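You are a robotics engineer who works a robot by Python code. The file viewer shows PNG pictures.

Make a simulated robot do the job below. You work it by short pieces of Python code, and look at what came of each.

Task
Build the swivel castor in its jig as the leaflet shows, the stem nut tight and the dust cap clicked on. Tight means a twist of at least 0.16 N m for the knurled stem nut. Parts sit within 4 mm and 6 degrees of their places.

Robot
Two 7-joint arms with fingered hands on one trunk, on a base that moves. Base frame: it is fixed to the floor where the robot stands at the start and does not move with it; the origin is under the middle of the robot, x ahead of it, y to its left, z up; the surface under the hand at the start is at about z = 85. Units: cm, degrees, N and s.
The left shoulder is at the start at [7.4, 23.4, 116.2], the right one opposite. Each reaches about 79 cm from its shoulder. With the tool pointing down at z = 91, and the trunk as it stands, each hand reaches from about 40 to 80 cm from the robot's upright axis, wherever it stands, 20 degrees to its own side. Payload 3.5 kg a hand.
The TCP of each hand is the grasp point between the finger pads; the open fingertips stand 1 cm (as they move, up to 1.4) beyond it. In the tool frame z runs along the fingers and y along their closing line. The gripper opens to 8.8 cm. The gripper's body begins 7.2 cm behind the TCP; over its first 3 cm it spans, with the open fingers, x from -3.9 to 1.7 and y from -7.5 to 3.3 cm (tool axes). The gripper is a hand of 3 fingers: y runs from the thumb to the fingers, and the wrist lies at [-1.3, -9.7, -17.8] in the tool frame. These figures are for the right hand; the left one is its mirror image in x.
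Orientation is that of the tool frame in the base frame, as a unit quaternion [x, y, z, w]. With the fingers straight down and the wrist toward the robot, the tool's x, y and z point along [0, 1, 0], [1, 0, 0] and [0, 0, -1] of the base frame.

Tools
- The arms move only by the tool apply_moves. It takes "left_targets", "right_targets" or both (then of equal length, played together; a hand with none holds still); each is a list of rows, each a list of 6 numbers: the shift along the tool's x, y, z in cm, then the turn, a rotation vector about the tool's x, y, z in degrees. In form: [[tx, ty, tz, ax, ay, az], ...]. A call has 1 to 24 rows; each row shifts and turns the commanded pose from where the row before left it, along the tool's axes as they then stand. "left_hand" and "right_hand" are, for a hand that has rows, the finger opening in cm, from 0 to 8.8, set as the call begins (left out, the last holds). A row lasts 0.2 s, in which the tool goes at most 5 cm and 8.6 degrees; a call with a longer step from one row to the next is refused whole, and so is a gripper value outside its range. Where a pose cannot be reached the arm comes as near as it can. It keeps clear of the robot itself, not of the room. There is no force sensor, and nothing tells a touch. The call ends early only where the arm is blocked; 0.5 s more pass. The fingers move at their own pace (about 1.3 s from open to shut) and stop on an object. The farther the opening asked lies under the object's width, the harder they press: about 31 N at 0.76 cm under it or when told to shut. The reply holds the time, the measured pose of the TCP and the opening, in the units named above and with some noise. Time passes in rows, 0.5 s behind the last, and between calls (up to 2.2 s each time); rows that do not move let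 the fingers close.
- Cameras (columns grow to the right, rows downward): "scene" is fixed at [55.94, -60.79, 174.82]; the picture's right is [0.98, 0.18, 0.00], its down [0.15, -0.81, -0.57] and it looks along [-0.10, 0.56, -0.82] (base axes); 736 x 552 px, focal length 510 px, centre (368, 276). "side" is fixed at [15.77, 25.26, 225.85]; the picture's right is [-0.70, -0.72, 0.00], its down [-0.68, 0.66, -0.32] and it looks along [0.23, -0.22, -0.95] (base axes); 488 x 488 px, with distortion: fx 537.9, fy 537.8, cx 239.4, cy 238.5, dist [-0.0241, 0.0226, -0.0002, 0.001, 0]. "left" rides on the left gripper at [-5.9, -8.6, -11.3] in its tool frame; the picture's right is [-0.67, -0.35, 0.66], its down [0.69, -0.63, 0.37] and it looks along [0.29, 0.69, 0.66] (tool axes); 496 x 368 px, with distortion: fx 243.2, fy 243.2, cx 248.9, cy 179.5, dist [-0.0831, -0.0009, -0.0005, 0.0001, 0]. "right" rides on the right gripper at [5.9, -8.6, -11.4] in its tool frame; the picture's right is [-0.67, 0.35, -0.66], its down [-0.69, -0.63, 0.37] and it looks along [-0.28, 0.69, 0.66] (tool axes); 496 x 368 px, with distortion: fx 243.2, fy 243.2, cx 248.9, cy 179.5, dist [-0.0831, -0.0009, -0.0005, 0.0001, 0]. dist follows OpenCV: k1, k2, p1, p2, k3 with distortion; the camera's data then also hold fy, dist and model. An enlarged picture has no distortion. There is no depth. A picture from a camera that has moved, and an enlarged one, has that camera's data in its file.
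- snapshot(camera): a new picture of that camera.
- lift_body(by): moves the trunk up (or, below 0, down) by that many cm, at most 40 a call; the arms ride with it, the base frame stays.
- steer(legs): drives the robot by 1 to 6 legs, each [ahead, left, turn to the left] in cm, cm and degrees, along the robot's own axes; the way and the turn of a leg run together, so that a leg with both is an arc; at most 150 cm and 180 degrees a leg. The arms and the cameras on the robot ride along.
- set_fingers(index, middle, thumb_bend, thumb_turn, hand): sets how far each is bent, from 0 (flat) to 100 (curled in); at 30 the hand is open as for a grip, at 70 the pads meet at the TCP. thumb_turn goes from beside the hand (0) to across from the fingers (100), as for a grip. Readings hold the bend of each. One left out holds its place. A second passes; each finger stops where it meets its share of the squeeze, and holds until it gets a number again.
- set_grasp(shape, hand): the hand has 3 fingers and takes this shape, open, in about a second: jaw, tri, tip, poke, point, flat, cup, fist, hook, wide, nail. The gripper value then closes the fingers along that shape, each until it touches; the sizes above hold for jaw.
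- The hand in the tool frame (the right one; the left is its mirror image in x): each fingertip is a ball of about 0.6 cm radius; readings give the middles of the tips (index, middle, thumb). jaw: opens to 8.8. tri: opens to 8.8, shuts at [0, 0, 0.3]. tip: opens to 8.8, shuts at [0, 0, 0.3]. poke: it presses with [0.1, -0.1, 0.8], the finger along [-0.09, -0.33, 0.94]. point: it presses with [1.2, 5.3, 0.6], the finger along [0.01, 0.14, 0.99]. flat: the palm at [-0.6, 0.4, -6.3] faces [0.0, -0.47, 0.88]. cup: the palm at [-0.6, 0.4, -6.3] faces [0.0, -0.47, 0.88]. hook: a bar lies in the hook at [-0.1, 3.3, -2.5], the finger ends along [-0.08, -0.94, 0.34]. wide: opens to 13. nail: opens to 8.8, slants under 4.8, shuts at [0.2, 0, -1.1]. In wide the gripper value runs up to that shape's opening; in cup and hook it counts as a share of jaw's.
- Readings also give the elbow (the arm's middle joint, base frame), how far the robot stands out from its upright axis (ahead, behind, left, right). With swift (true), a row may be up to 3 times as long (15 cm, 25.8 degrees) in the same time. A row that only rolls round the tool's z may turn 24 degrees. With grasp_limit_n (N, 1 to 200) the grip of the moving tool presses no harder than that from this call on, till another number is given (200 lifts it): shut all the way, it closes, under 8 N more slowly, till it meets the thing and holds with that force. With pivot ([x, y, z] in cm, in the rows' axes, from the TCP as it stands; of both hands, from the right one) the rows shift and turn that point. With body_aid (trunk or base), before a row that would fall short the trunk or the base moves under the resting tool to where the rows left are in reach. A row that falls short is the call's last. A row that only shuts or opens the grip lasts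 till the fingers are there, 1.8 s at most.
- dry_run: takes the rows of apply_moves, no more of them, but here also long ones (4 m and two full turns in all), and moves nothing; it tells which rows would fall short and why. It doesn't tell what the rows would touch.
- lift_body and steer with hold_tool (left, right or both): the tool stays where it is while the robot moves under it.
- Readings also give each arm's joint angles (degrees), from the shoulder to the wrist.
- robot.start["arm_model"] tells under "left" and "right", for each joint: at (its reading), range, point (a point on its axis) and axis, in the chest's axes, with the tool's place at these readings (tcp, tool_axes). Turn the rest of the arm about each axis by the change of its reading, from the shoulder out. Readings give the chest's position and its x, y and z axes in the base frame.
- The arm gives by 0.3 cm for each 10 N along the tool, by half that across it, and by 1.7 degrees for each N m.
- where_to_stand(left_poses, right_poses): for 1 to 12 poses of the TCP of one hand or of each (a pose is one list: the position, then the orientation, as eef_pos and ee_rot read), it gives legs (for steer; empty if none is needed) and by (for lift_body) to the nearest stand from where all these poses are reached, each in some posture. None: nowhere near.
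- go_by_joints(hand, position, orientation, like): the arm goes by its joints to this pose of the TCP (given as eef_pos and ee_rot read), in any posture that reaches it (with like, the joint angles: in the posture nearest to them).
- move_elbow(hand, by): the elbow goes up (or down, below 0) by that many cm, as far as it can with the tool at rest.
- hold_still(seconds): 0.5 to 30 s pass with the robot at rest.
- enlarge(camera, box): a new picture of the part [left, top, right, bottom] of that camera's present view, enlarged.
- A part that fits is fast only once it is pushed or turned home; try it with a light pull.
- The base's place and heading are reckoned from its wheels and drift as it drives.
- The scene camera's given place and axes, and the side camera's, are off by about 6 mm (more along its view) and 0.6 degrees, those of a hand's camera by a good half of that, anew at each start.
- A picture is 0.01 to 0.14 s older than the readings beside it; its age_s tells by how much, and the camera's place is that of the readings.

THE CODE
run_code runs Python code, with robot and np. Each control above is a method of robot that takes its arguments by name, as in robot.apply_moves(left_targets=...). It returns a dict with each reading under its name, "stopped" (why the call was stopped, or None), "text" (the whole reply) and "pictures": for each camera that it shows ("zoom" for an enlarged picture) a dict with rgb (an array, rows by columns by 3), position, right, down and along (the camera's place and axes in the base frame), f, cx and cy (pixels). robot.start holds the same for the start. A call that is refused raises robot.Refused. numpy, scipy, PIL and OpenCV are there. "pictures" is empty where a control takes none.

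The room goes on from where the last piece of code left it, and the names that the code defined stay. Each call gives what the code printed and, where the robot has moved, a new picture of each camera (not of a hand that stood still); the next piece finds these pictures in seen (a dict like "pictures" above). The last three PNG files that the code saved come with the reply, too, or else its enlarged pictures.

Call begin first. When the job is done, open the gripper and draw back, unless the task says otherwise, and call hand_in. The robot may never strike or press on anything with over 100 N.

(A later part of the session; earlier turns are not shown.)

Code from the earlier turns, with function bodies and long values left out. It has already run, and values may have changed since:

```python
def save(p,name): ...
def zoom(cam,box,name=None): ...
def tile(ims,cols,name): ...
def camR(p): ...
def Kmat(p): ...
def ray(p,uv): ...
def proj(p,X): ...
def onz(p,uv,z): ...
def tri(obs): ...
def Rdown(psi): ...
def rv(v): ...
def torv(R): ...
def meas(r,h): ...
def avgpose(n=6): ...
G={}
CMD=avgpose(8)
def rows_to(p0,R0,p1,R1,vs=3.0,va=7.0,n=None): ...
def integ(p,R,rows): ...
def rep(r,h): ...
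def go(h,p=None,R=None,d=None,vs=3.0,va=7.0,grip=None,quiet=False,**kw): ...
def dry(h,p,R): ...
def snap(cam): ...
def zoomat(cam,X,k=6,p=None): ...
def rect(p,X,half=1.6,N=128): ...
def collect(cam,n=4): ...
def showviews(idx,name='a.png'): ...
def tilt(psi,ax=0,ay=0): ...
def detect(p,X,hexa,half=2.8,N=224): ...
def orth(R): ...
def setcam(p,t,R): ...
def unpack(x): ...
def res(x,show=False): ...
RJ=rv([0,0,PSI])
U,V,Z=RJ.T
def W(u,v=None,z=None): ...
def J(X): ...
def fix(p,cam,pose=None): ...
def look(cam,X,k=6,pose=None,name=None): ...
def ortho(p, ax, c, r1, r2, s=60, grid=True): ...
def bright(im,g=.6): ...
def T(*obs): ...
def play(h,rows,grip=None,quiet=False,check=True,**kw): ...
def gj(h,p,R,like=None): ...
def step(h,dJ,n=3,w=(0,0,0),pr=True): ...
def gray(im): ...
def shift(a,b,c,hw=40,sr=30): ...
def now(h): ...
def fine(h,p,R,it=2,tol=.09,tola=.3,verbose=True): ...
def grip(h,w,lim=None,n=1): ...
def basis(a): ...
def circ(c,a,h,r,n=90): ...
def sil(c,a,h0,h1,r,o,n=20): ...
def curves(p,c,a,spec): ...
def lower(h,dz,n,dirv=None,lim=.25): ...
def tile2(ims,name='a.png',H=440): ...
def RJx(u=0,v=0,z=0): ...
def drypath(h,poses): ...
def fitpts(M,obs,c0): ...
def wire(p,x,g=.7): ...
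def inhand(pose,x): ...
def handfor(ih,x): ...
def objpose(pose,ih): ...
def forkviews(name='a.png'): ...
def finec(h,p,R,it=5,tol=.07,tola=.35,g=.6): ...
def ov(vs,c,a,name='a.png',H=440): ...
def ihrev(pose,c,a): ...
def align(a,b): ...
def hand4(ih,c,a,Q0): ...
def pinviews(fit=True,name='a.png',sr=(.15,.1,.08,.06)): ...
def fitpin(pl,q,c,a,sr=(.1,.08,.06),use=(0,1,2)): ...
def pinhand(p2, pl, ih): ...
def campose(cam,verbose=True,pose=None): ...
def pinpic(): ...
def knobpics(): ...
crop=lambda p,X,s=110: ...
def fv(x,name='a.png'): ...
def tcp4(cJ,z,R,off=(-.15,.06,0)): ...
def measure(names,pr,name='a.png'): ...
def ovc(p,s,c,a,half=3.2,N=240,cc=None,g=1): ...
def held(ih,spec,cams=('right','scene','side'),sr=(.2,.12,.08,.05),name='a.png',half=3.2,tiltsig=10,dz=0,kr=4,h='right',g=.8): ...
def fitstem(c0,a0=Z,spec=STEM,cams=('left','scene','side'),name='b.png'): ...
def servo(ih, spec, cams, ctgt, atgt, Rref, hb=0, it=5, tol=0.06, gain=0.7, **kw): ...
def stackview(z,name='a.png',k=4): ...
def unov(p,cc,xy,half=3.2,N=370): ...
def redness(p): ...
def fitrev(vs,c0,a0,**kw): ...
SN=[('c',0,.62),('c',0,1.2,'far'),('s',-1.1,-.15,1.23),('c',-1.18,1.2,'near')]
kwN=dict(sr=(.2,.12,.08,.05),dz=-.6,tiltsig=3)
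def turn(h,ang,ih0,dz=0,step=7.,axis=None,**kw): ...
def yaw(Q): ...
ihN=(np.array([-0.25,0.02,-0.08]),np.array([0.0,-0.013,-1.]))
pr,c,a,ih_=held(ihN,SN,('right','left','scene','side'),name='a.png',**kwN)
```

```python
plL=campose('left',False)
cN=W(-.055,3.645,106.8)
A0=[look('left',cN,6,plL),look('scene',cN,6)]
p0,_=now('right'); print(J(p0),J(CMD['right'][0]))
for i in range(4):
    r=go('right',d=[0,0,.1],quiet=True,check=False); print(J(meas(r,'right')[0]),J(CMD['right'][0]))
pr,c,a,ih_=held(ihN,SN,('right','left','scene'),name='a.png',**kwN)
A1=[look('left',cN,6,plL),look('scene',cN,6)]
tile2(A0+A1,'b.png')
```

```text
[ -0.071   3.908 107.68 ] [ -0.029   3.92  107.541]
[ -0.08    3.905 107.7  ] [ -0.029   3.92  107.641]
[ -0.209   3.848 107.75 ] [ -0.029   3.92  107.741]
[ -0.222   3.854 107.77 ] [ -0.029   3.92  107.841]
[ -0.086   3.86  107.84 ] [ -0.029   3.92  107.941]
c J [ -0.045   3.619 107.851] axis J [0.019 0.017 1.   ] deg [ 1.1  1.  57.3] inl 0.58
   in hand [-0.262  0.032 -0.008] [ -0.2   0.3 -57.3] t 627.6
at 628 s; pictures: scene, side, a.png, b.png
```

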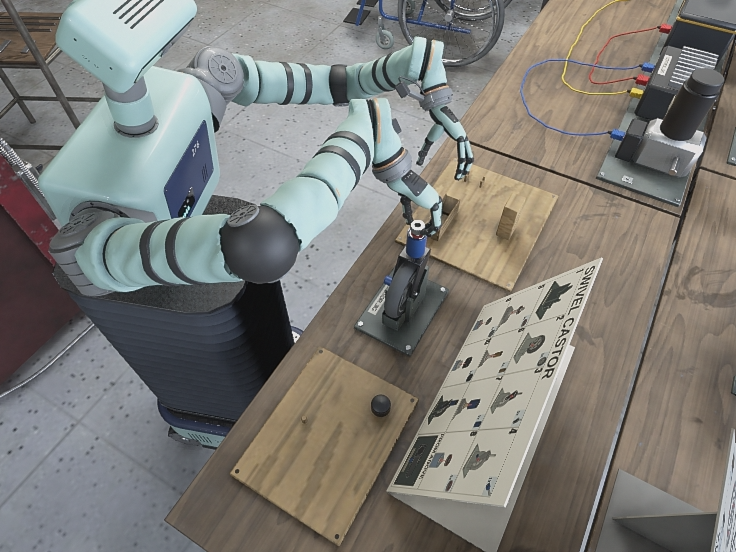

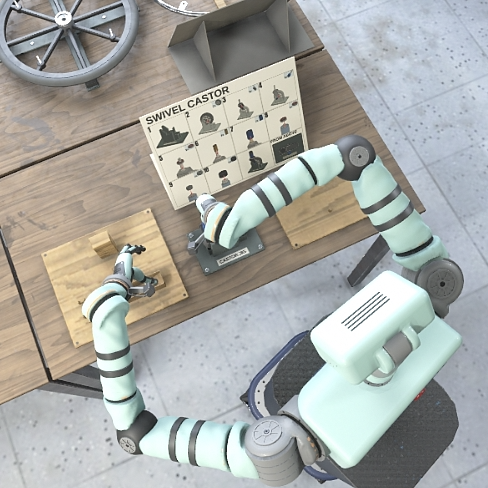

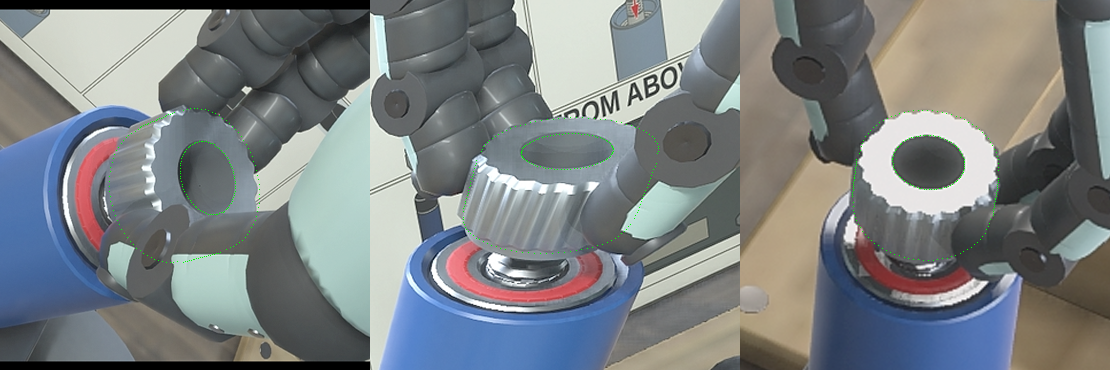

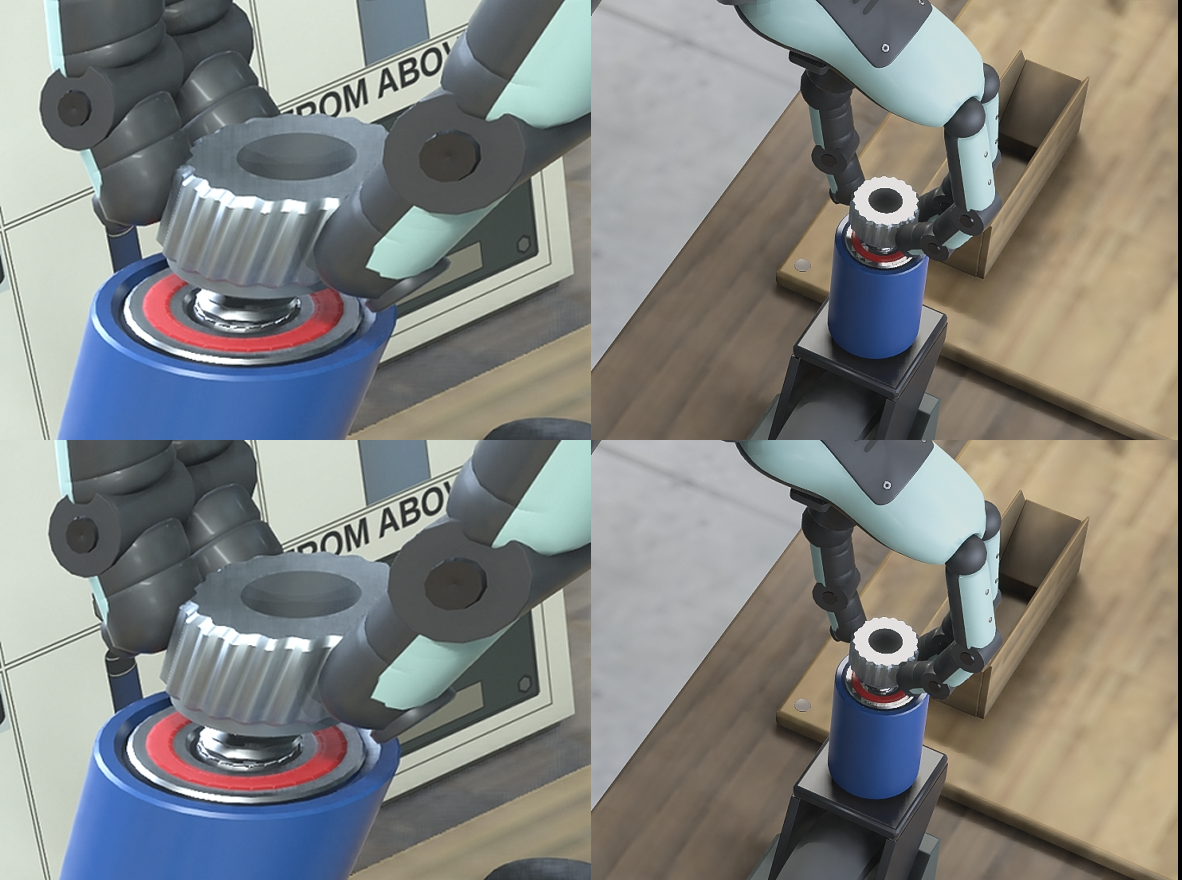

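```python
go('right',d=[0,0,-.15],quiet=True,check=False)
grip('right',4.2)
def nutfit(c0=None,cams=('right','left','scene'),name='a.png',tiltsig=3):
    c=G.get('nutc',W(-.055,3.645,107.85)) if c0 is None else c0; vs_=[]
    for cam in cams:
        if cam in('left','right'): p=look(cam,c-Z*.6,4 if cam=='right' else 5,campose(cam,False))
        else: p=look(cam,c-Z*.6,6)
        vs_.append((p,SN))
    c,a=fitrev(vs_,c,Z.astype(float),sr=(.2,.12,.08,.05),tiltsig=tiltsig,name=None)
    if name: tile([ovc(p,s,c,a,3.2,370,c-a*.6,.8) for p,s in vs_],min(4,len(vs_)),name)
    G['nutc']=c
    return c,a
c,a=nutfit()
```

```text
grip 4.2 [[0.49, 2.72, 0.35], [-1.04, 2.61, 0.3], [0.05, -2.8, 0.35]] [51.0, 52.0, 51.0, 100.0] J [ -0.098   3.835 107.73 ] None
c J [ -0.063   3.641 107.853] axis J [0.014 0.022 1.   ] deg [ 0.8  1.3 57.3] inl 0.58
at 631 s; pictures: scene, right, side, a.png
```

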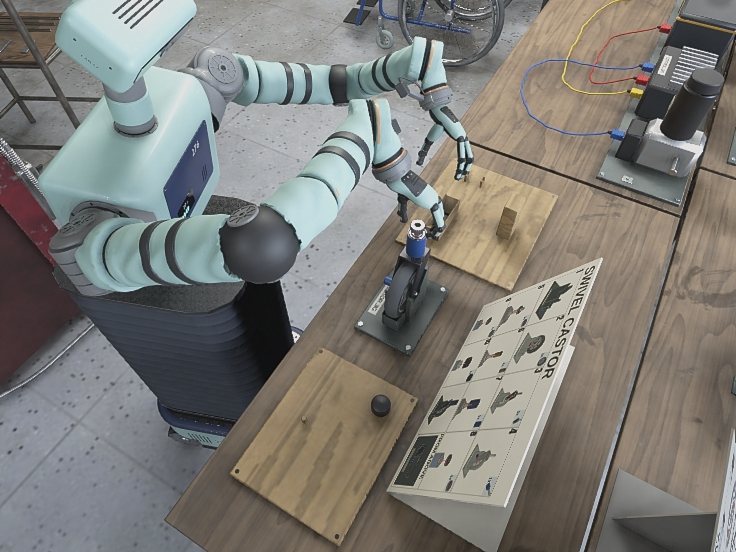

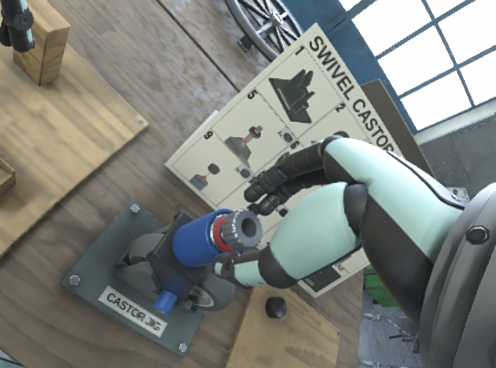

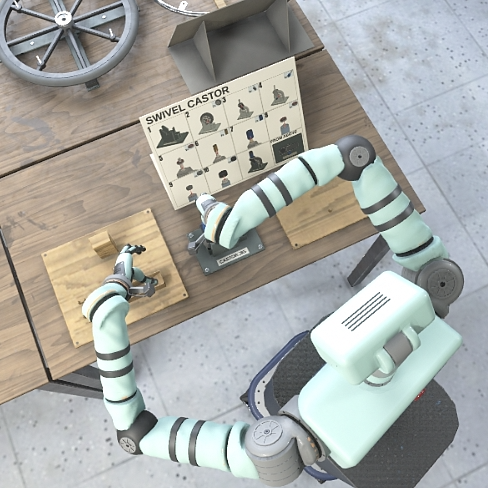

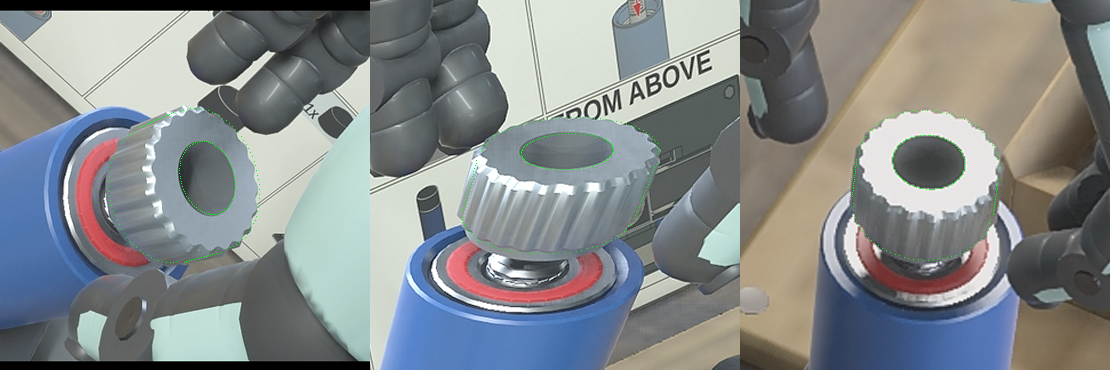

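```python
IH=np.array([-0.25,0.02,-0.2])
def Rz_(y):
    Q=CMD['right'][1]; 
    Q=align(Q@np.array([0,0,-1.]),np.array([0,0,1.]))@Q
    return rv(np.array([0,0,1.])*(y-yaw(Q)))@Q
def back(y=110,c=None):
    c=G['nutc'] if c is None else c
    Q=Rz_(yaw(CMD['right'][1])); go('right',c-Q@IH,Q,vs=.5,va=2,quiet=True,check=False)
    turn('right',y-yaw(Q),IH,step=7,axis=np.array([0,0,1.]),quiet=True)
    p,Q=CMD['right']; return finec('right',p,Q,it=2,tol=.09,tola=.6)
def stroke(ang=-130,lim=10,dz=-.07,n=5):
    r=grip('right',0,lim)
    for i in range(n):
        r=turn('right',ang/n,IH,dz=dz/n,step=7,axis=np.array([0,0,1.]),quiet=True)
        pm,Rm=meas(r,'right'); print('  yaw',round(yaw(Rm),1),'lag',round(yaw(Rm)-yaw(CMD['right'][1]),2),'nut',J(pm+Rm@IH),r['right_gripper_width'],r['right_bend'])
back(110); stroke(dz=-.15); grip('right',4.2); c,a=nutfit()
```

```text
finec right 0 J [ -0.305   3.417 107.687] e [-0.063 -0.049  0.034] a [-0.033  0.43   0.135]
grip 1.82 [[0.43, 1.39, 0.29], [-1.05, 1.63, 0.29], [0.05, -1.62, 0.31]] [63.0, 61.0, 61.0, 100.0] J [ -0.166   3.343 107.68 ] None
  yaw 84.3 lag 0.27 nut [ -0.123   3.64  107.89 ] 1.8 [63.0, 61.0, 62.0, 100.0]
  yaw 58.1 lag 0.06 nut [ -0.098   3.607 107.78 ] 1.87 [64.0, 62.0, 62.0, 100.0]
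  yaw 31.8 lag -0.15 nut [ -0.122   3.665 107.82 ] 1.81 [64.0, 61.0, 62.0, 100.0]
  yaw 6.2 lag 0.16 nut [ -0.237   3.683 107.731] 1.83 [64.0, 61.0, 62.0, 100.0]
  yaw -19.9 lag 0.05 nut [ -0.208   3.678 107.742] 1.71 [64.0, 62.0, 63.0, 100.0]
grip 4.19 [[0.53, 2.75, 0.29], [-0.98, 2.76, 0.34], [0.04, -2.74, 0.28]] [51.0, 51.0, 51.0, 100.0] J [ -0.067   3.867 107.41 ] None
c J [ -0.051   3.656 107.774] axis J [0.007 0.021 1.   ] deg [ 0.4  1.2 57.3] inl 0.62
at 647 s; pictures: scene, right, side, a.png
```

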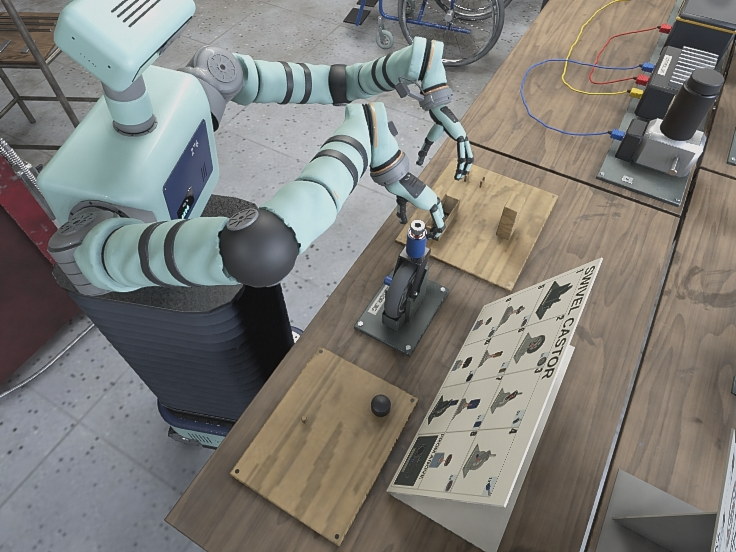

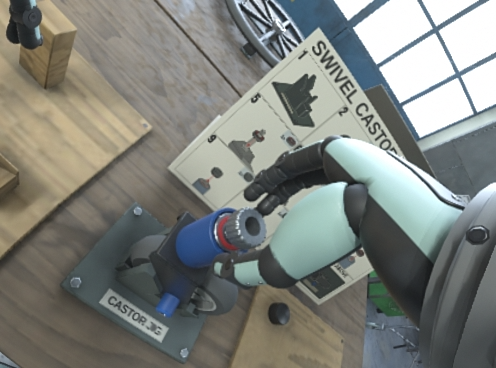

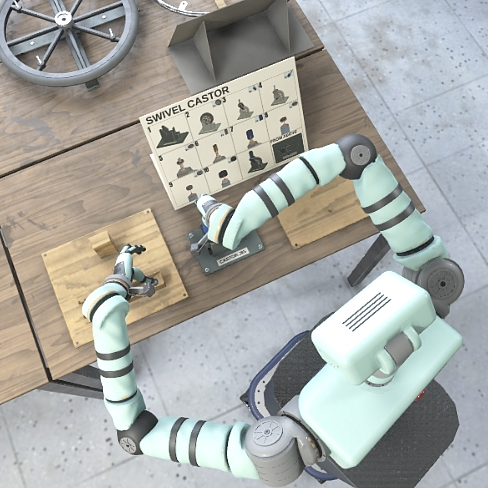

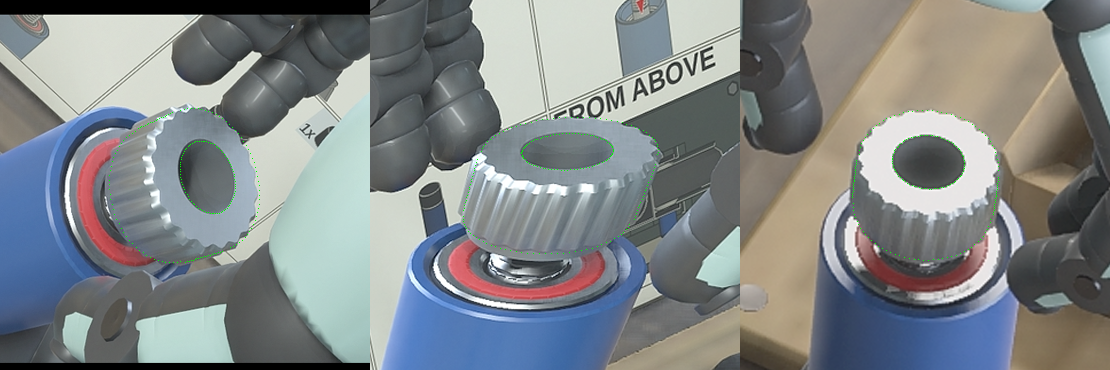

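```python
zs=[107.853,107.774]
for k in range(3):
    back(110); stroke(dz=-.1,n=2); grip('right',4.2); c,a=nutfit(); zs.append(round(c[2],3))
print(zs)
```

```text
finec right 2 J [ -0.212   3.421 107.656] e [ 0.018 -0.059  0.082] a [-0.101 -0.033  0.138]
grip 1.94 [[0.44, 1.57, 0.31], [-0.98, 1.61, 0.28], [-0.01, -1.6, 0.17]] [62.0, 61.0, 61.0, 100.0] J [ -0.209   3.316 107.63 ] None
  yaw 45.3 lag 0.33 nut [ -0.08    3.616 107.949] 1.79 [62.0, 61.0, 62.0, 100.0]
  yaw -19.8 lag 0.21 nut [ -0.145   3.655 107.649] 1.79 [62.0, 61.0, 62.0, 100.0]
grip 4.0 [[0.51, 2.75, 0.41], [-0.97, 2.7, 0.33], [0.01, -2.77, 0.33]] [51.0, 51.0, 52.0, 100.0] J [ -0.149   3.859 107.44 ] None
c J [ -0.029   3.661 107.696] axis J [0.017 0.017 1.   ] deg [ 1.   1.  57.3] inl 0.58
finec right 1 J [ -0.23    3.477 107.434] e [-0.022 -0.009 -0.062] a [0.192 0.146 0.041]
grip 1.62 [[0.53, 1.3, 0.3], [-0.99, 1.53, 0.29], [-0.03, -1.66, 0.27]] [63.0, 62.0, 62.0, 100.0] J [ -0.353   3.392 107.42 ] None
  yaw 45.0 lag -0.03 nut [ -0.015   3.638 107.679] 1.62 [63.0, 61.0, 61.0, 100.0]
  yaw -20.0 lag 0.05 nut [  0.01    3.755 107.73 ] 1.64 [64.0, 61.0, 62.0, 100.0]
grip 4.14 [[0.48, 2.63, 0.39], [-0.91, 2.65, 0.42], [-0.03, -2.79, 0.32]] [51.0, 51.0, 51.0, 100.0] J [ -0.067   4.016 107.57 ] None
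c J [  0.033   3.664 107.645] axis J [0.006 0.02  1.   ] deg [ 0.4  1.1 57.3] inl 0.56
finec right 1 J [ -0.232   3.412 107.455] e [-0.085 -0.077  0.01 ] a [ 0.041 -0.304 -0.131]
grip 1.88 [[0.49, 1.31, 0.47], [-0.88, 1.53, 0.42], [-0.03, -1.73, 0.18]] [63.0, 62.0, 59.0, 100.0] J [ -0.22    3.493 107.42 ] None
  yaw 45.2 lag 0.23 nut [ -0.059   3.73  107.65 ] 1.88 [66.0, 62.0, 60.0, 100.0]
  yaw -20.0 lag 0.05 nut [  0.176   3.612 107.54 ] 1.79 [65.0, 61.0, 61.0, 100.0]
grip 4.1 [[0.53, 2.66, 0.31], [-0.93, 2.68, 0.4], [0.02, -2.69, 0.19]] [51.0, 51.0, 50.0, 100.0] J [ -0.017   3.874 107.41 ] None
c J [  0.057   3.659 107.593] axis J [0.013 0.025 1.   ] deg [ 0.8  1.5 57.3] inl 0.64
[107.853, 107.774, np.float64(107.696), np.float64(107.645), np.float64(107.593)]
at 696 s; pictures: scene, side, a.png
```

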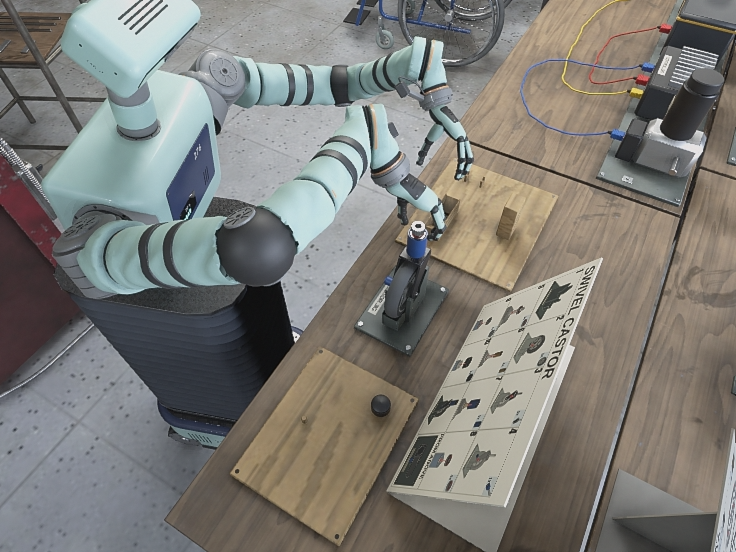

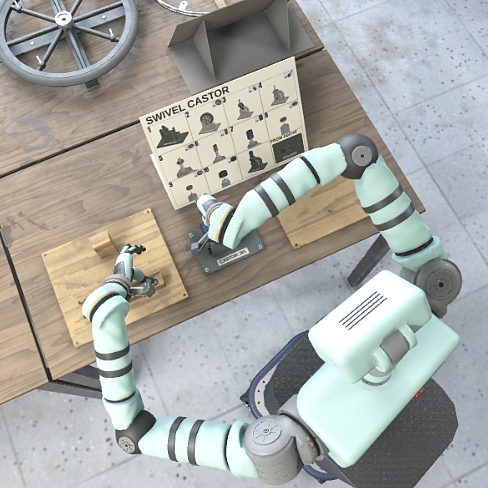

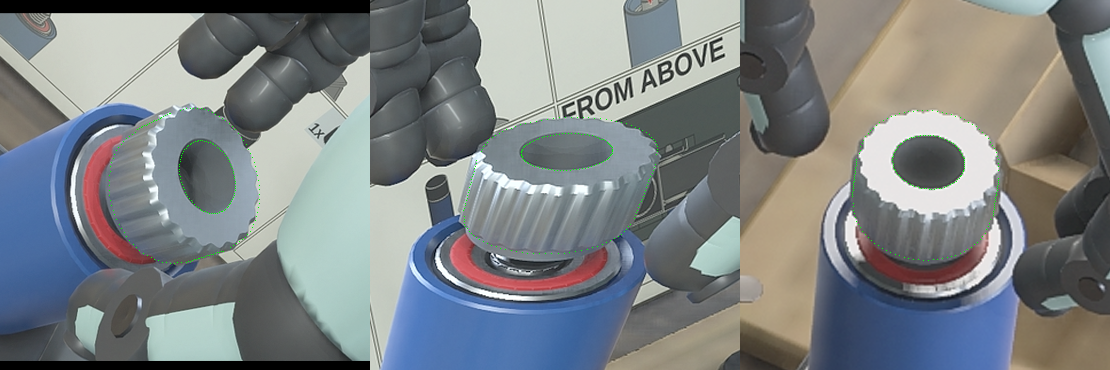

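```python
for k in range(4):
    back(110,W(-.04,3.65,G['nutc'][2])); stroke(dz=-.08,n=2); grip('right',4.2); c,a=nutfit(); zs.append(round(float(c[2]),3))
print(zs)
```

```text
finec right 0 J [ -0.254   3.462 107.482] e [-0.034 -0.013  0.089] a [0.232 0.185 0.017]
grip 1.76 [[0.49, 1.31, 0.28], [-0.95, 1.54, 0.35], [0.16, -1.68, 0.26]] [64.0, 62.0, 61.0, 100.0] J [ -0.163   3.365 107.45 ] None
  yaw 45.1 lag 0.08 nut [ -0.084   3.593 107.55 ] 1.91 [65.0, 62.0, 60.0, 100.0]
  yaw -20.2 lag -0.2 nut [ -0.019   3.765 107.679] 1.77 [65.0, 62.0, 61.0, 100.0]
grip 4.22 [[0.48, 2.77, 0.2], [-1.01, 2.7, 0.33], [0.01, -2.83, 0.25]] [51.0, 51.0, 51.0, 100.0] J [ -0.199   3.968 107.61 ] None
c J [  0.059   3.655 107.532] axis J [0.003 0.016 1.   ] deg [ 0.2  0.9 57.3] inl 0.59
finec right 2 J [ -0.175   3.452 107.341] e [ 0.044 -0.023  0.009] a [ 0.081 -0.114  0.091]
grip 1.68 [[0.49, 1.36, 0.32], [-0.89, 1.46, 0.35], [-0.08, -1.67, 0.32]] [63.0, 61.0, 61.0, 100.0] J [ -0.21    3.497 107.36 ] None
  yaw 44.6 lag -0.39 nut [ -0.034   3.599 107.57 ] 1.43 [64.0, 61.0, 63.0, 100.0]
  yaw -20.0 lag -0.04 nut [ -0.05    3.712 107.55 ] 1.73 [64.0, 61.0, 61.0, 100.0]
grip 4.19 [[0.52, 2.67, 0.29], [-0.96, 2.71, 0.45], [0.03, -2.79, 0.3]] [51.0, 51.0, 51.0, 100.0] J [ -0.091   3.933 107.39 ] None
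c J [  0.066   3.653 107.477] axis J [-0.003  0.016  1.   ] deg [-0.2  0.9 57.3] inl 0.66
finec right 2 J [ -0.194   3.463 107.274] e [ 0.025 -0.012 -0.003] a [ 0.368 -0.107 -0.059]
grip 1.69 [[0.58, 1.4, 0.28], [-0.98, 1.38, 0.41], [0.01, -1.7, 0.15]] [63.0, 62.0, 60.0, 100.0] J [ -0.138   3.533 107.34 ] None
  yaw 45.0 lag -0.03 nut [  0.083   3.449 107.379] 1.82 [64.0, 63.0, 60.0, 100.0]
  yaw -19.8 lag 0.21 nut [ -0.041   3.629 107.419] 1.7 [64.0, 62.0, 61.0, 100.0]
grip 4.19 [[0.46, 2.67, 0.3], [-0.88, 2.72, 0.29], [0.04, -2.8, 0.3]] [51.0, 51.0, 51.0, 100.0] J [ -0.099   3.866 107.24 ] None
c J [  0.029   3.653 107.411] axis J [0.007 0.02  1.   ] deg [ 0.4  1.1 57.3] inl 0.66
finec right 0 J [ -0.223   3.533 107.234] e [-0.003  0.058  0.023] a [ 0.447  0.101 -0.213]
grip 1.83 [[0.5, 1.39, 0.31], [-0.93, 1.53, 0.29], [0.0, -1.71, 0.3]] [63.0, 62.0, 61.0, 100.0] J [ -0.228   3.427 107.29 ] None
  yaw 44.6 lag -0.39 nut [ -0.007   3.49  107.35 ] 1.83 [63.0, 62.0, 61.0, 100.0]
  yaw -20.0 lag 0.05 nut [  0.046   3.649 107.368] 1.94 [63.0, 62.0, 60.0, 100.0]
grip 4.12 [[0.6, 2.57, 0.33], [-0.91, 2.63, 0.28], [-0.07, -2.75, 0.14]] [51.0, 51.0, 52.0, 100.0] J [ -0.113   3.935 107.22 ] None
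c J [  0.01    3.646 107.351] axis J [0.013 0.023 1.   ] deg [ 0.7  1.3 57.3] inl 0.64
[107.853, 107.774, np.float64(107.696), np.float64(107.645), np.float64(107.593), 107.532, 107.477, 107.411, 107.351]
at 759 s; pictures: scene, side, a.png
```

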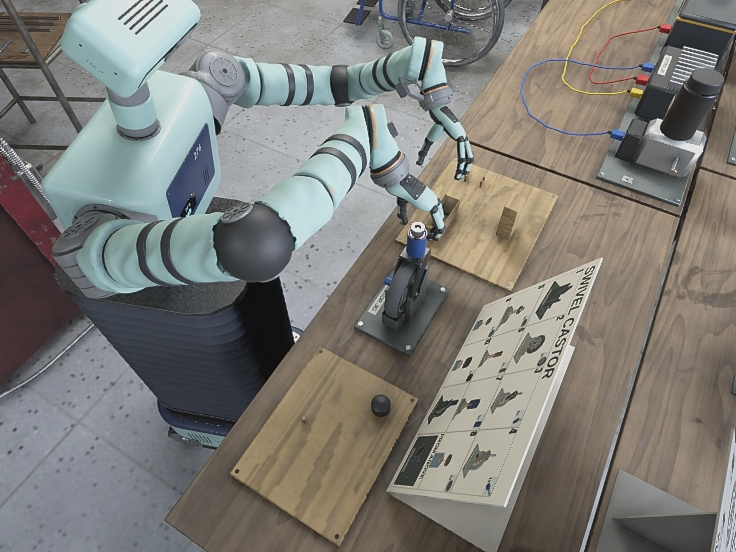

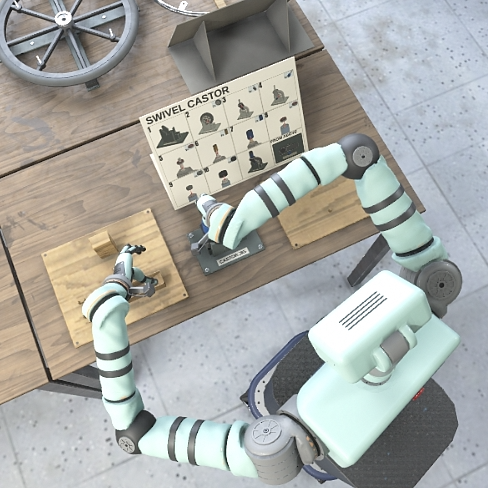

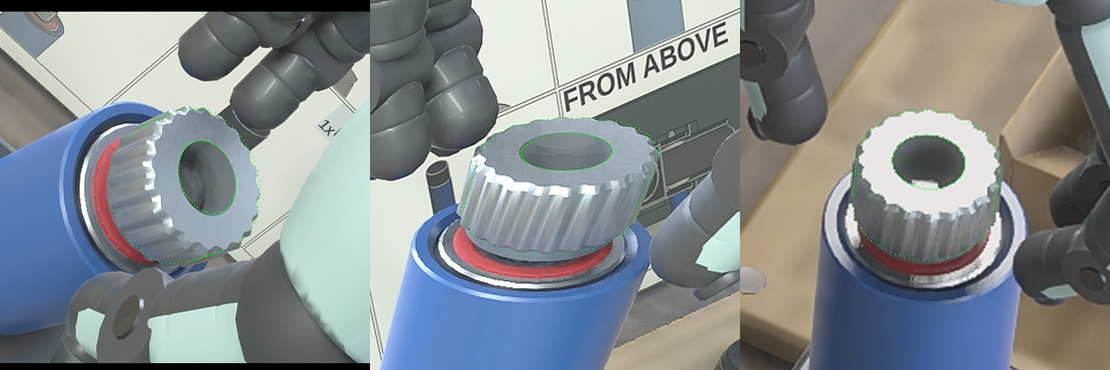

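```python
for k in range(3):
    back(110,W(-.03,3.65,G['nutc'][2])); stroke(dz=-.08,n=2); grip('right',4.2); c,a=nutfit(); zs.append(round(float(c[2]),3))
print(zs)
```

```text
finec right 1 J [ -0.252   3.508 107.172] e [-0.042  0.033  0.021] a [ 0.401  0.069 -0.257]
grip 1.84 [[0.54, 1.39, 0.43], [-0.98, 1.49, 0.34], [0.0, -1.78, 0.22]] [63.0, 62.0, 60.0, 100.0] J [ -0.272   3.432 107.19 ] None
  yaw 44.7 lag -0.28 nut [  0.131   3.668 107.22 ] 1.82 [63.0, 62.0, 61.0, 100.0]
  yaw -20.0 lag -0.04 nut [  0.065   3.657 107.4  ] 1.81 [63.0, 62.0, 62.0, 100.0]
grip 3.99 [[0.61, 2.55, 0.27], [-0.88, 2.74, 0.27], [0.0, -2.84, 0.33]] [52.0, 51.0, 52.0, 100.0] J [  0.017   3.929 107.29 ] None
c J [  0.027   3.66  107.299] axis J [0.009 0.022 1.   ] deg [ 0.5  1.2 57.3] inl 0.56
finec right 1 J [ -0.186   3.551 107.12 ] e [0.024 0.076 0.021] a [-0.144 -0.354  0.16 ]
grip 1.98 [[0.58, 1.55, 0.28], [-0.93, 1.55, 0.31], [0.02, -1.68, 0.2]] [63.0, 62.0, 61.0, 100.0] J [ -0.131   3.366 107.01 ] None
  yaw 45.1 lag 0.08 nut [ -0.003   3.749 107.341] 2.01 [63.0, 62.0, 61.0, 100.0]
  yaw -19.6 lag 0.37 nut [  0.128   3.691 107.461] 1.96 [63.0, 61.0, 61.0, 100.0]
grip 4.21 [[0.48, 2.63, 0.3], [-0.92, 2.69, 0.3], [-0.05, -2.81, 0.31]] [51.0, 51.0, 51.0, 100.0] J [  0.088   3.88  107.3  ] None
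c J [  0.033   3.653 107.233] axis J [-0.002  0.013  1.   ] deg [-0.1  0.7 57.3] inl 0.56
finec right 2 J [ -0.247   3.518 107.056] e [-0.038  0.043  0.023] a [-0.025  0.021  0.361]
grip 1.86 [[0.39, 1.38, 0.31], [-0.84, 1.56, 0.31], [0.09, -1.76, 0.23]] [63.0, 62.0, 62.0, 100.0] J [ -0.183   3.538 107.04 ] None
  yaw 45.0 lag -0.03 nut [ -0.116   3.858 107.251] 1.85 [64.0, 61.0, 62.0, 100.0]
  yaw -20.0 lag 0.05 nut [ -0.022   3.691 107.231] 1.84 [63.0, 61.0, 62.0, 100.0]
grip 4.13 [[0.54, 2.74, 0.29], [-0.86, 2.7, 0.4], [-0.04, -2.9, 0.27]] [51.0, 50.0, 52.0, 100.0] J [ -0.056   3.924 106.91 ] None
c J [  0.024   3.68  107.148] axis J [-0.009  0.05   0.999] deg [-0.5  2.9 57.2] inl 0.54
[107.853, 107.774, np.float64(107.696), np.float64(107.645), np.float64(107.593), 107.532, 107.477, 107.411, 107.351, 107.299, 107.233, 107.148]
at 809 s; pictures: scene, side, a.png
```

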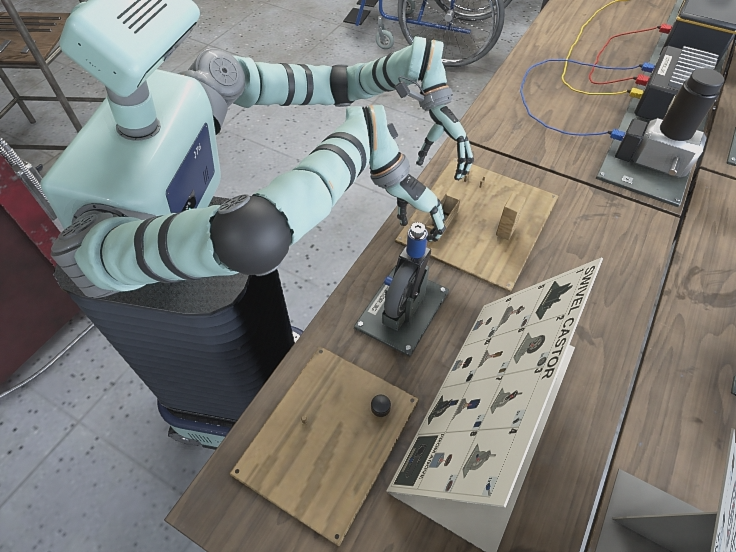

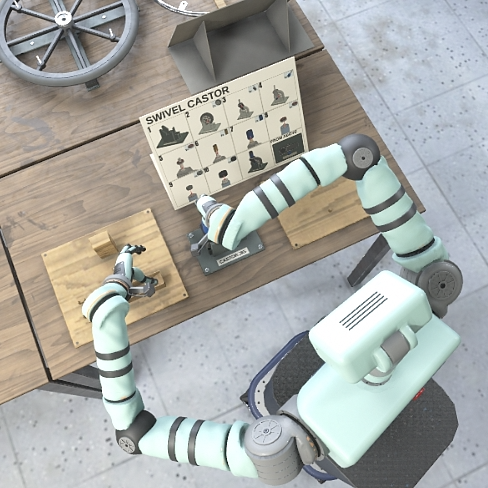

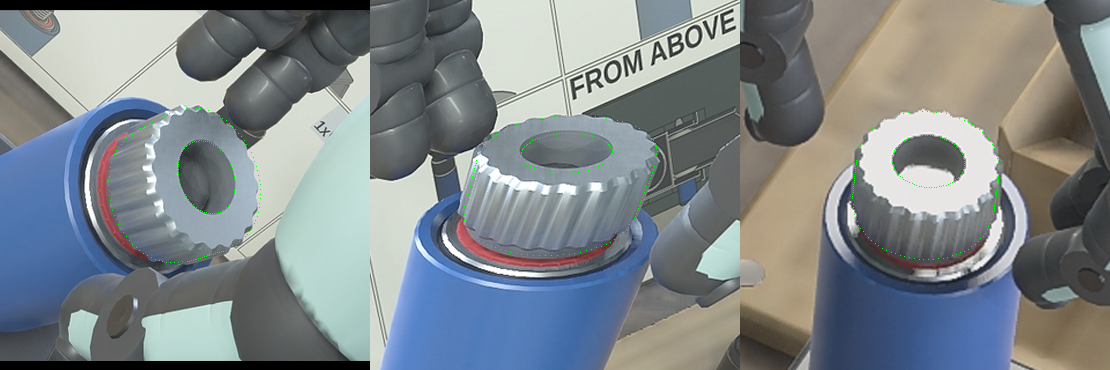

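```python
import cv2
from PIL import Image
def unwrap(p,c,ths):
    rows=[]
    prof=[(r,0) for r in np.arange(.8,1.2,.01)]+[(1.2,-z) for z in np.arange(0,1.2,.01)]
    for r,z in prof:
        X=c+np.stack([r*np.cos(ths),r*np.sin(ths),np.full_like(ths,z)],1)
        uv=proj(p,X)
        rows.append(cv2.remap(np.ascontiguousarray(p['rgb']).astype(np.float32),uv[None,:,0].astype(np.float32),uv[None,:,1].astype(np.float32),cv2.INTER_LINEAR)[0])
    return np.array(rows)
c=W(.025,3.655,107.17); G['nutc']=c
ims=[]
for cam in ['right','left','scene']:
    p=look(cam,c-Z*.6,6,campose(cam,False) if cam!='scene' else None)
    d=p['position']-c; t0=np.arctan2(d[1],d[0]); ths=t0+np.radians(np.arange(-180,180,.25))
    u=unwrap(p,c,ths); ims.append(u)
    g=u.mean(2)[34:42].mean(0); sel=np.abs(ths-t0)<np.radians(60 if cam!='scene' else 180)
    w=np.hanning(sel.sum()); gg=(g[sel]-g[sel].mean())*w
    print(cam,np.degrees(t0),[(N,int(abs((gg*np.exp(-1j*N*ths[sel])).sum())/100)) for N in range(14,27)])
Image.fromarray(np.vstack(ims).clip(0,255).astype(np.uint8)).save('a.png')
```

```text
right 123.21244044350576 [(14, 5), (15, 9), (16, 15), (17, 21), (18, 26), (19, 28), (20, 27), (21, 23), (22, 17), (23, 12), (24, 8), (25, 5), (26, 3)]
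left 104.98675232655715 [(14, 21), (15, 30), (16, 40), (17, 48), (18, 51), (19, 48), (20, 40), (21, 30), (22, 24), (23, 25), (24, 26), (25, 24), (26, 19)]
scene -87.54831740698106 [(14, 3), (15, 12), (16, 29), (17, 37), (18, 56), (19, 66), (20, 128), (21, 66), (22, 14), (23, 14), (24, 8), (25, 5), (26, 4)]
at 810 s; pictures: scene, side, a.png
```

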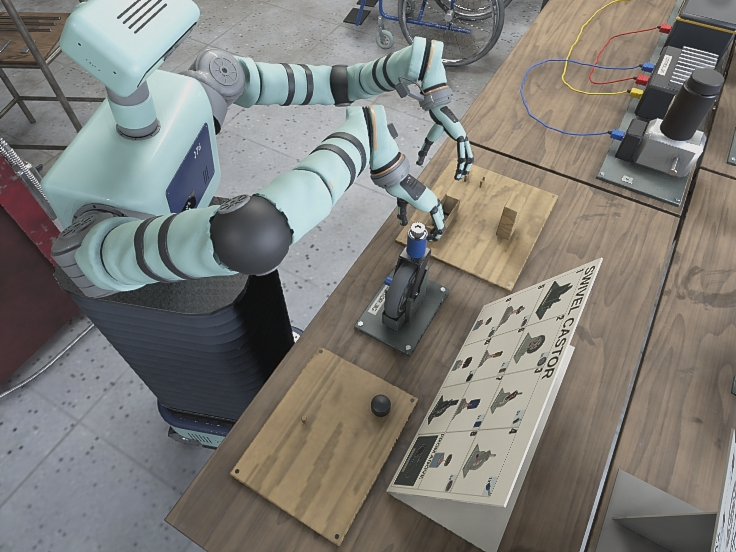

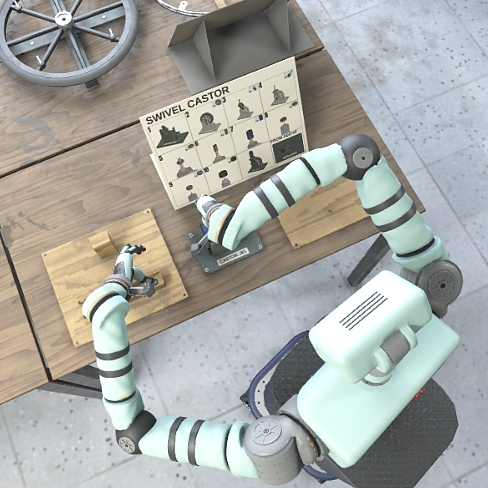

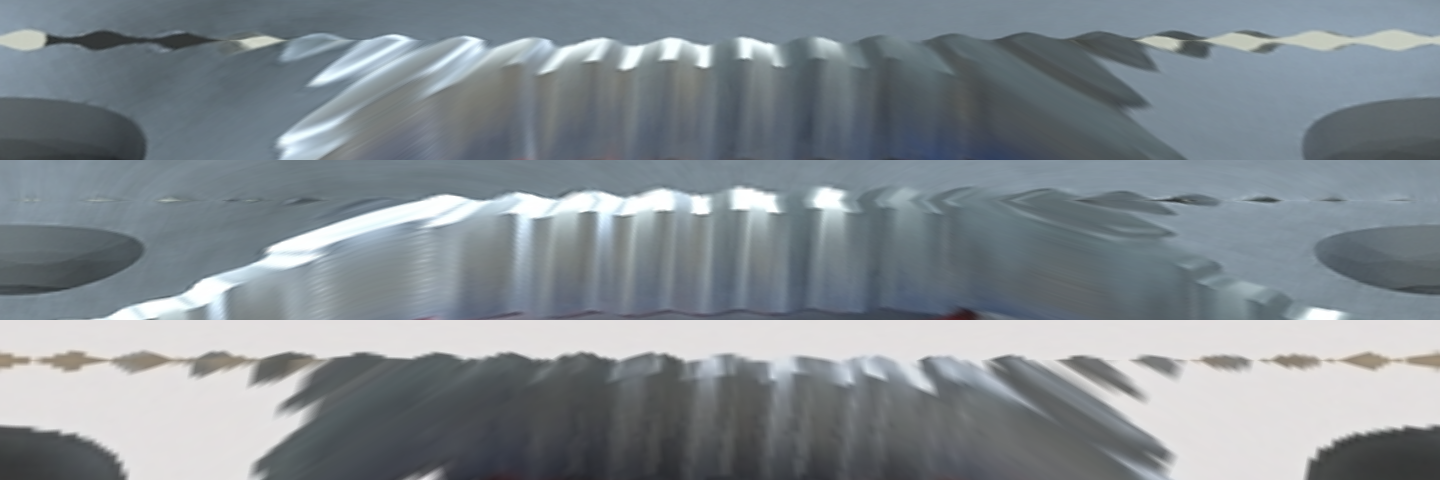

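```python
def phase(cam,pose=None):
    c=G['nutc']
    if cam=='right':
        pose=meas(G['last'],'right') if pose is None else pose
        c=pose[0]+pose[1]@G.get('ihc',IH)
    p=look(cam,c-Z*.6,6,pose)
    d=p['position']-c; t0=np.arctan2(d[1],d[0])
    if cam=='right': ths=t0+np.radians(np.arange(-45,45,.5))
    else: ths=t0+np.radians(np.arange(-180,180,.5))
    u=unwrap(p,c,ths)
    if cam=='right':
        g=cv2.GaussianBlur(u,(0,0),1.2); ref=g[5:15].mean(0)
        dd=np.linalg.norm(g-ref[None],axis=2)[15:70]; m=np.clip(dd/14,0,1); m=np.maximum.accumulate(m,0)
        s=(1-m).sum(0); s=s-np.polyval(np.polyfit(ths-t0,s,2),ths-t0); s=np.clip(s,-8,8); w=np.hanning(len(s))
    else:
        s=(u.min(2)>200)[25:40].sum(0).astype(float); s-=cv2.blur(s[None],(36,1))[0]; w=np.ones(len(s))
    h=(s*w*np.exp(1j*20*ths)).sum()/w.sum()*2
    return np.degrees(np.angle(h))/20,abs(h),u
def wrap(x): return (x+9)%18-9
def mstroke(n,step=6.5,dz=-.004,scene=True):
    out=[];ims=[]; prev=None; tot=0; prs=None; tots=0
    for i in range(n+1):
        if i: r=turn('right',-step,IH,dz=dz,step=7,axis=np.array([0,0,1.]),quiet=True)
        pm,Rm=meas(G['last'],'right'); y=yaw(Rm)
        ph,am,u=phase('right',(pm,Rm)); ims.append(u[20:80])
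        ps,ams,_=phase('scene') if (scene and y<60) else (np.nan,0,None)
        if prev is not None: tot+=wrap(ph-prev+3)-3
        prev=ph
        print(f"yaw {y:6.1f} lag {y-yaw(CMD['right'][1]):5.2f} nutphase {ph:5.1f} amp {am:3.1f} turned {tot:6.1f} inhand {wrap(ph-y):5.1f} | scene {ps:5.1f} {ams:3.1f} | w {G['last']['right_gripper_width']} {J(pm+Rm@IH)}")
    Image.fromarray(cv2.resize(np.vstack(ims).clip(0,255).astype(np.uint8),None,fx=3,fy=.7)).save('b.png')
back(110,W(-.02,3.65,107.17)); grip('right',0,10)
pr=campose('right',False); G['ihc']=pr[1].T@(W(.0,3.655,107.17)-pr[0]); print(G['ihc'])
mstroke(20)
```

```text
finec right 1 J [ -0.263   3.48  106.975] e [-0.064  0.005  0.005] a [ 0.053 -0.046 -0.035]
grip 1.69 [[0.45, 1.42, 0.27], [-0.87, 1.5, 0.33], [0.01, -1.7, 0.28]] [63.0, 62.0, 61.0, 100.0] J [ -0.285   3.438 106.98 ] None
[-0.315 -0.025 -0.195]
yaw  110.0 lag  0.04 nutphase   8.3 amp 1.6 turned    0.0 inhand   6.2 | scene   nan 0.0 | w 1.69 [ -0.106   3.613 107.18 ]
yaw  103.9 lag  0.40 nutphase   4.7 amp 0.8 turned   -3.6 inhand   8.8 | scene   nan 0.0 | w 1.69 [ -0.174   3.627 107.239]
yaw   97.1 lag  0.11 nutphase  -2.3 amp 1.5 turned  -10.6 inhand   8.6 | scene   nan 0.0 | w 1.7 [ -0.128   3.666 107.25 ]
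yaw   90.6 lag  0.07 nutphase  -6.5 amp 2.5 turned  -14.7 inhand  -7.0 | scene   nan 0.0 | w 1.76 [  0.071   3.717 107.12 ]
yaw   84.0 lag  0.04 nutphase   4.7 amp 1.0 turned  -21.6 inhand  -7.4 | scene   nan 0.0 | w 1.74 [  0.021   3.711 107.121]
yaw   77.8 lag  0.33 nutphase  -7.4 amp 0.1 turned  -15.6 inhand   4.8 | scene   nan 0.0 | w 1.85 [  0.075   3.703 107.091]
yaw   71.1 lag  0.11 nutphase   4.7 amp 1.3 turned  -21.6 inhand   5.6 | scene   nan 0.0 | w 1.82 [ -0.047   3.671 107.121]
yaw   64.9 lag  0.43 nutphase  -2.5 amp 2.0 turned  -28.7 inhand   4.6 | scene   nan 0.0 | w 1.82 [ -0.101   3.677 107.102]
yaw   58.4 lag  0.42 nutphase   8.2 amp 2.6 turned  -36.1 inhand   3.8 | scene   4.7 1.1 | w 1.82 [ -0.005   3.822 107.241]
yaw   51.9 lag  0.43 nutphase   1.9 amp 3.1 turned  -42.3 inhand   4.0 | scene  -1.8 0.4 | w 1.82 [ -0.059   3.723 107.131]
yaw   45.0 lag -0.03 nutphase  -4.9 amp 2.6 turned  -49.2 inhand   4.1 | scene  -6.5 1.1 | w 1.82 [ -0.072   3.704 107.131]
yaw   39.0 lag  0.47 nutphase   7.2 amp 2.4 turned  -55.1 inhand   4.2 | scene   5.9 0.8 | w 1.82 [ -0.182   3.633 107.051]
yaw   32.0 lag  0.00 nutphase   2.6 amp 2.2 turned  -59.6 inhand   6.6 | scene   5.5 0.9 | w 1.84 [  0.011   3.703 107.082]
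yaw   26.0 lag  0.49 nutphase  -4.0 amp 2.6 turned  -66.2 inhand   6.0 | scene  -0.1 0.9 | w 1.84 [  0.039   3.772 107.121]
yaw   19.1 lag  0.12 nutphase   6.4 amp 1.8 turned  -73.8 inhand   5.3 | scene  -7.1 0.9 | w 1.84 [  0.046   3.759 107.121]
yaw   12.5 lag  0.00 nutphase   0.5 amp 1.9 turned  -79.8 inhand   6.0 | scene   4.7 0.9 | w 1.82 [ -0.005   3.762 107.161]
yaw    6.5 lag  0.49 nutphase  -0.9 amp 1.1 turned  -81.1 inhand  -7.3 | scene  -8.2 0.1 | w 1.75 [  0.023   3.787 107.131]
yaw   -0.3 lag  0.18 nutphase  -6.3 amp 1.2 turned  -86.5 inhand  -5.9 | scene  -3.9 0.8 | w 1.75 [ -0.016   3.715 107.16 ]
yaw   -6.6 lag  0.35 nutphase  -7.0 amp 0.7 turned  -87.3 inhand  -0.3 | scene  -7.1 0.7 | w 1.76 [ -0.095   3.857 107.221]
yaw  -13.0 lag  0.52 nutphase  -7.0 amp 1.4 turned  -87.3 inhand   6.0 | scene   8.1 0.8 | w 1.69 [  0.026   3.882 107.091]
yaw  -19.9 lag  0.05 nutphase  -2.1 amp 1.1 turned  -82.4 inhand  -0.2 | scene  -1.2 0.5 | w 1.66 [ -0.036   3.909 107.101]
at 831 s; pictures: scene, right, side, b.png
```

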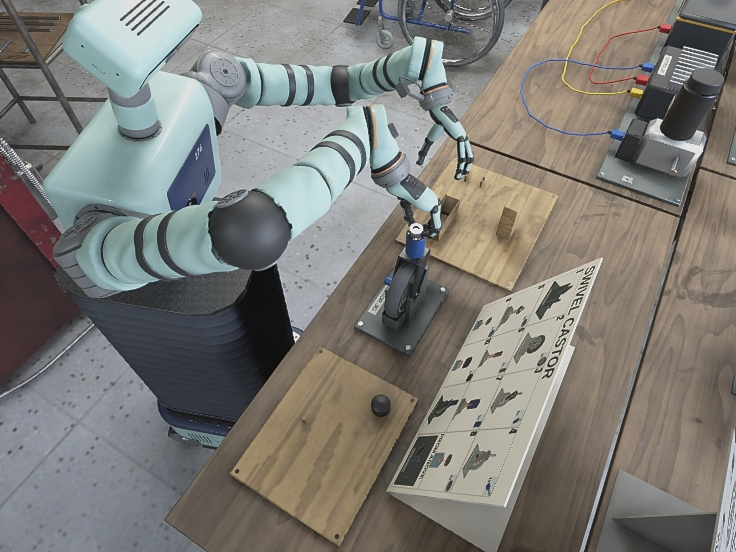

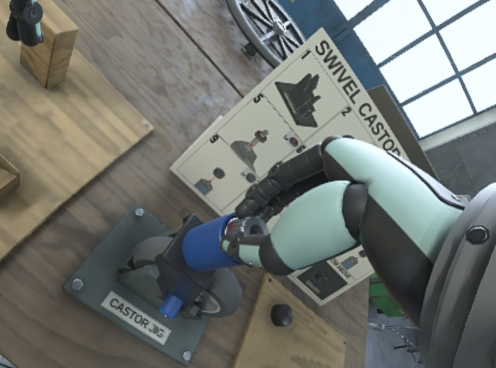

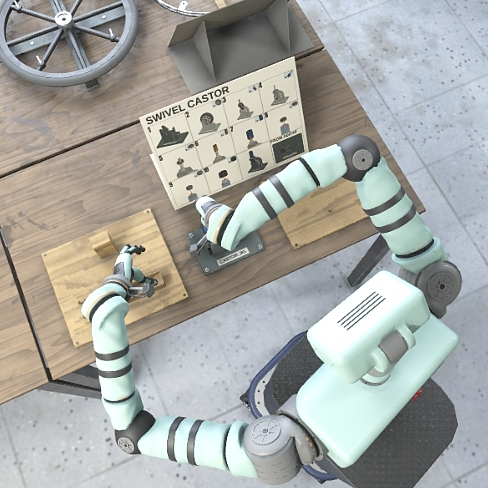

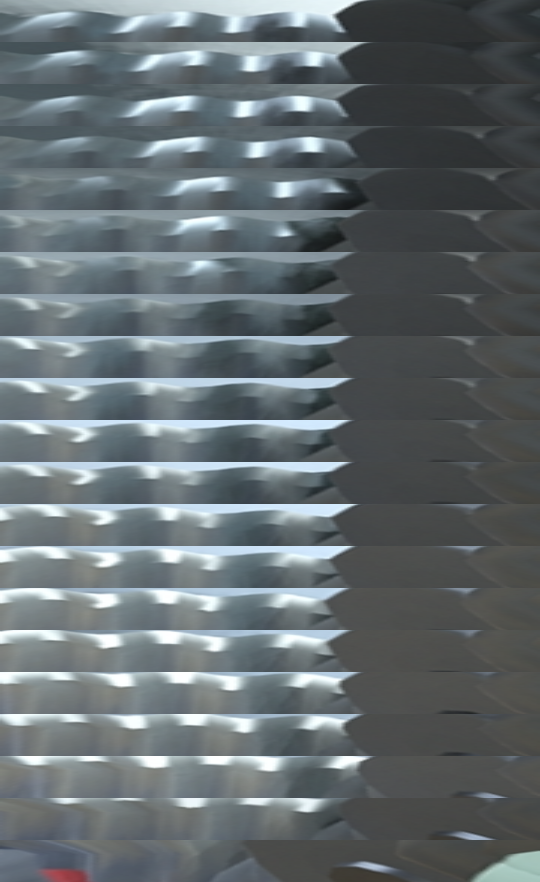

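```python
print(G['last']['right_fingertips'],G['last']['right_bend'])
v=stackview(106.5,'b.png',5)
grip('right',4.2); c,a=nutfit(W(0,3.655,107.1))
```

```text
[[0.48, 0.97, 0.14], [-0.85, 1.49, 0.35], [0.21, -1.37, 0.2]] [69.0, 61.0, 63.0, 100.0]
grip 4.17 [[0.48, 2.71, 0.35], [-0.94, 2.75, 0.29], [-0.01, -2.79, 0.26]] [51.0, 51.0, 51.0, 100.0] J [ -0.022   4.096 106.91 ] None
c J [  0.015   3.655 107.111] axis J [0.012 0.019 1.   ] deg [ 0.7  1.1 57.3] inl 0.68
at 834 s; pictures: scene, right, side, b.png, a.png
```

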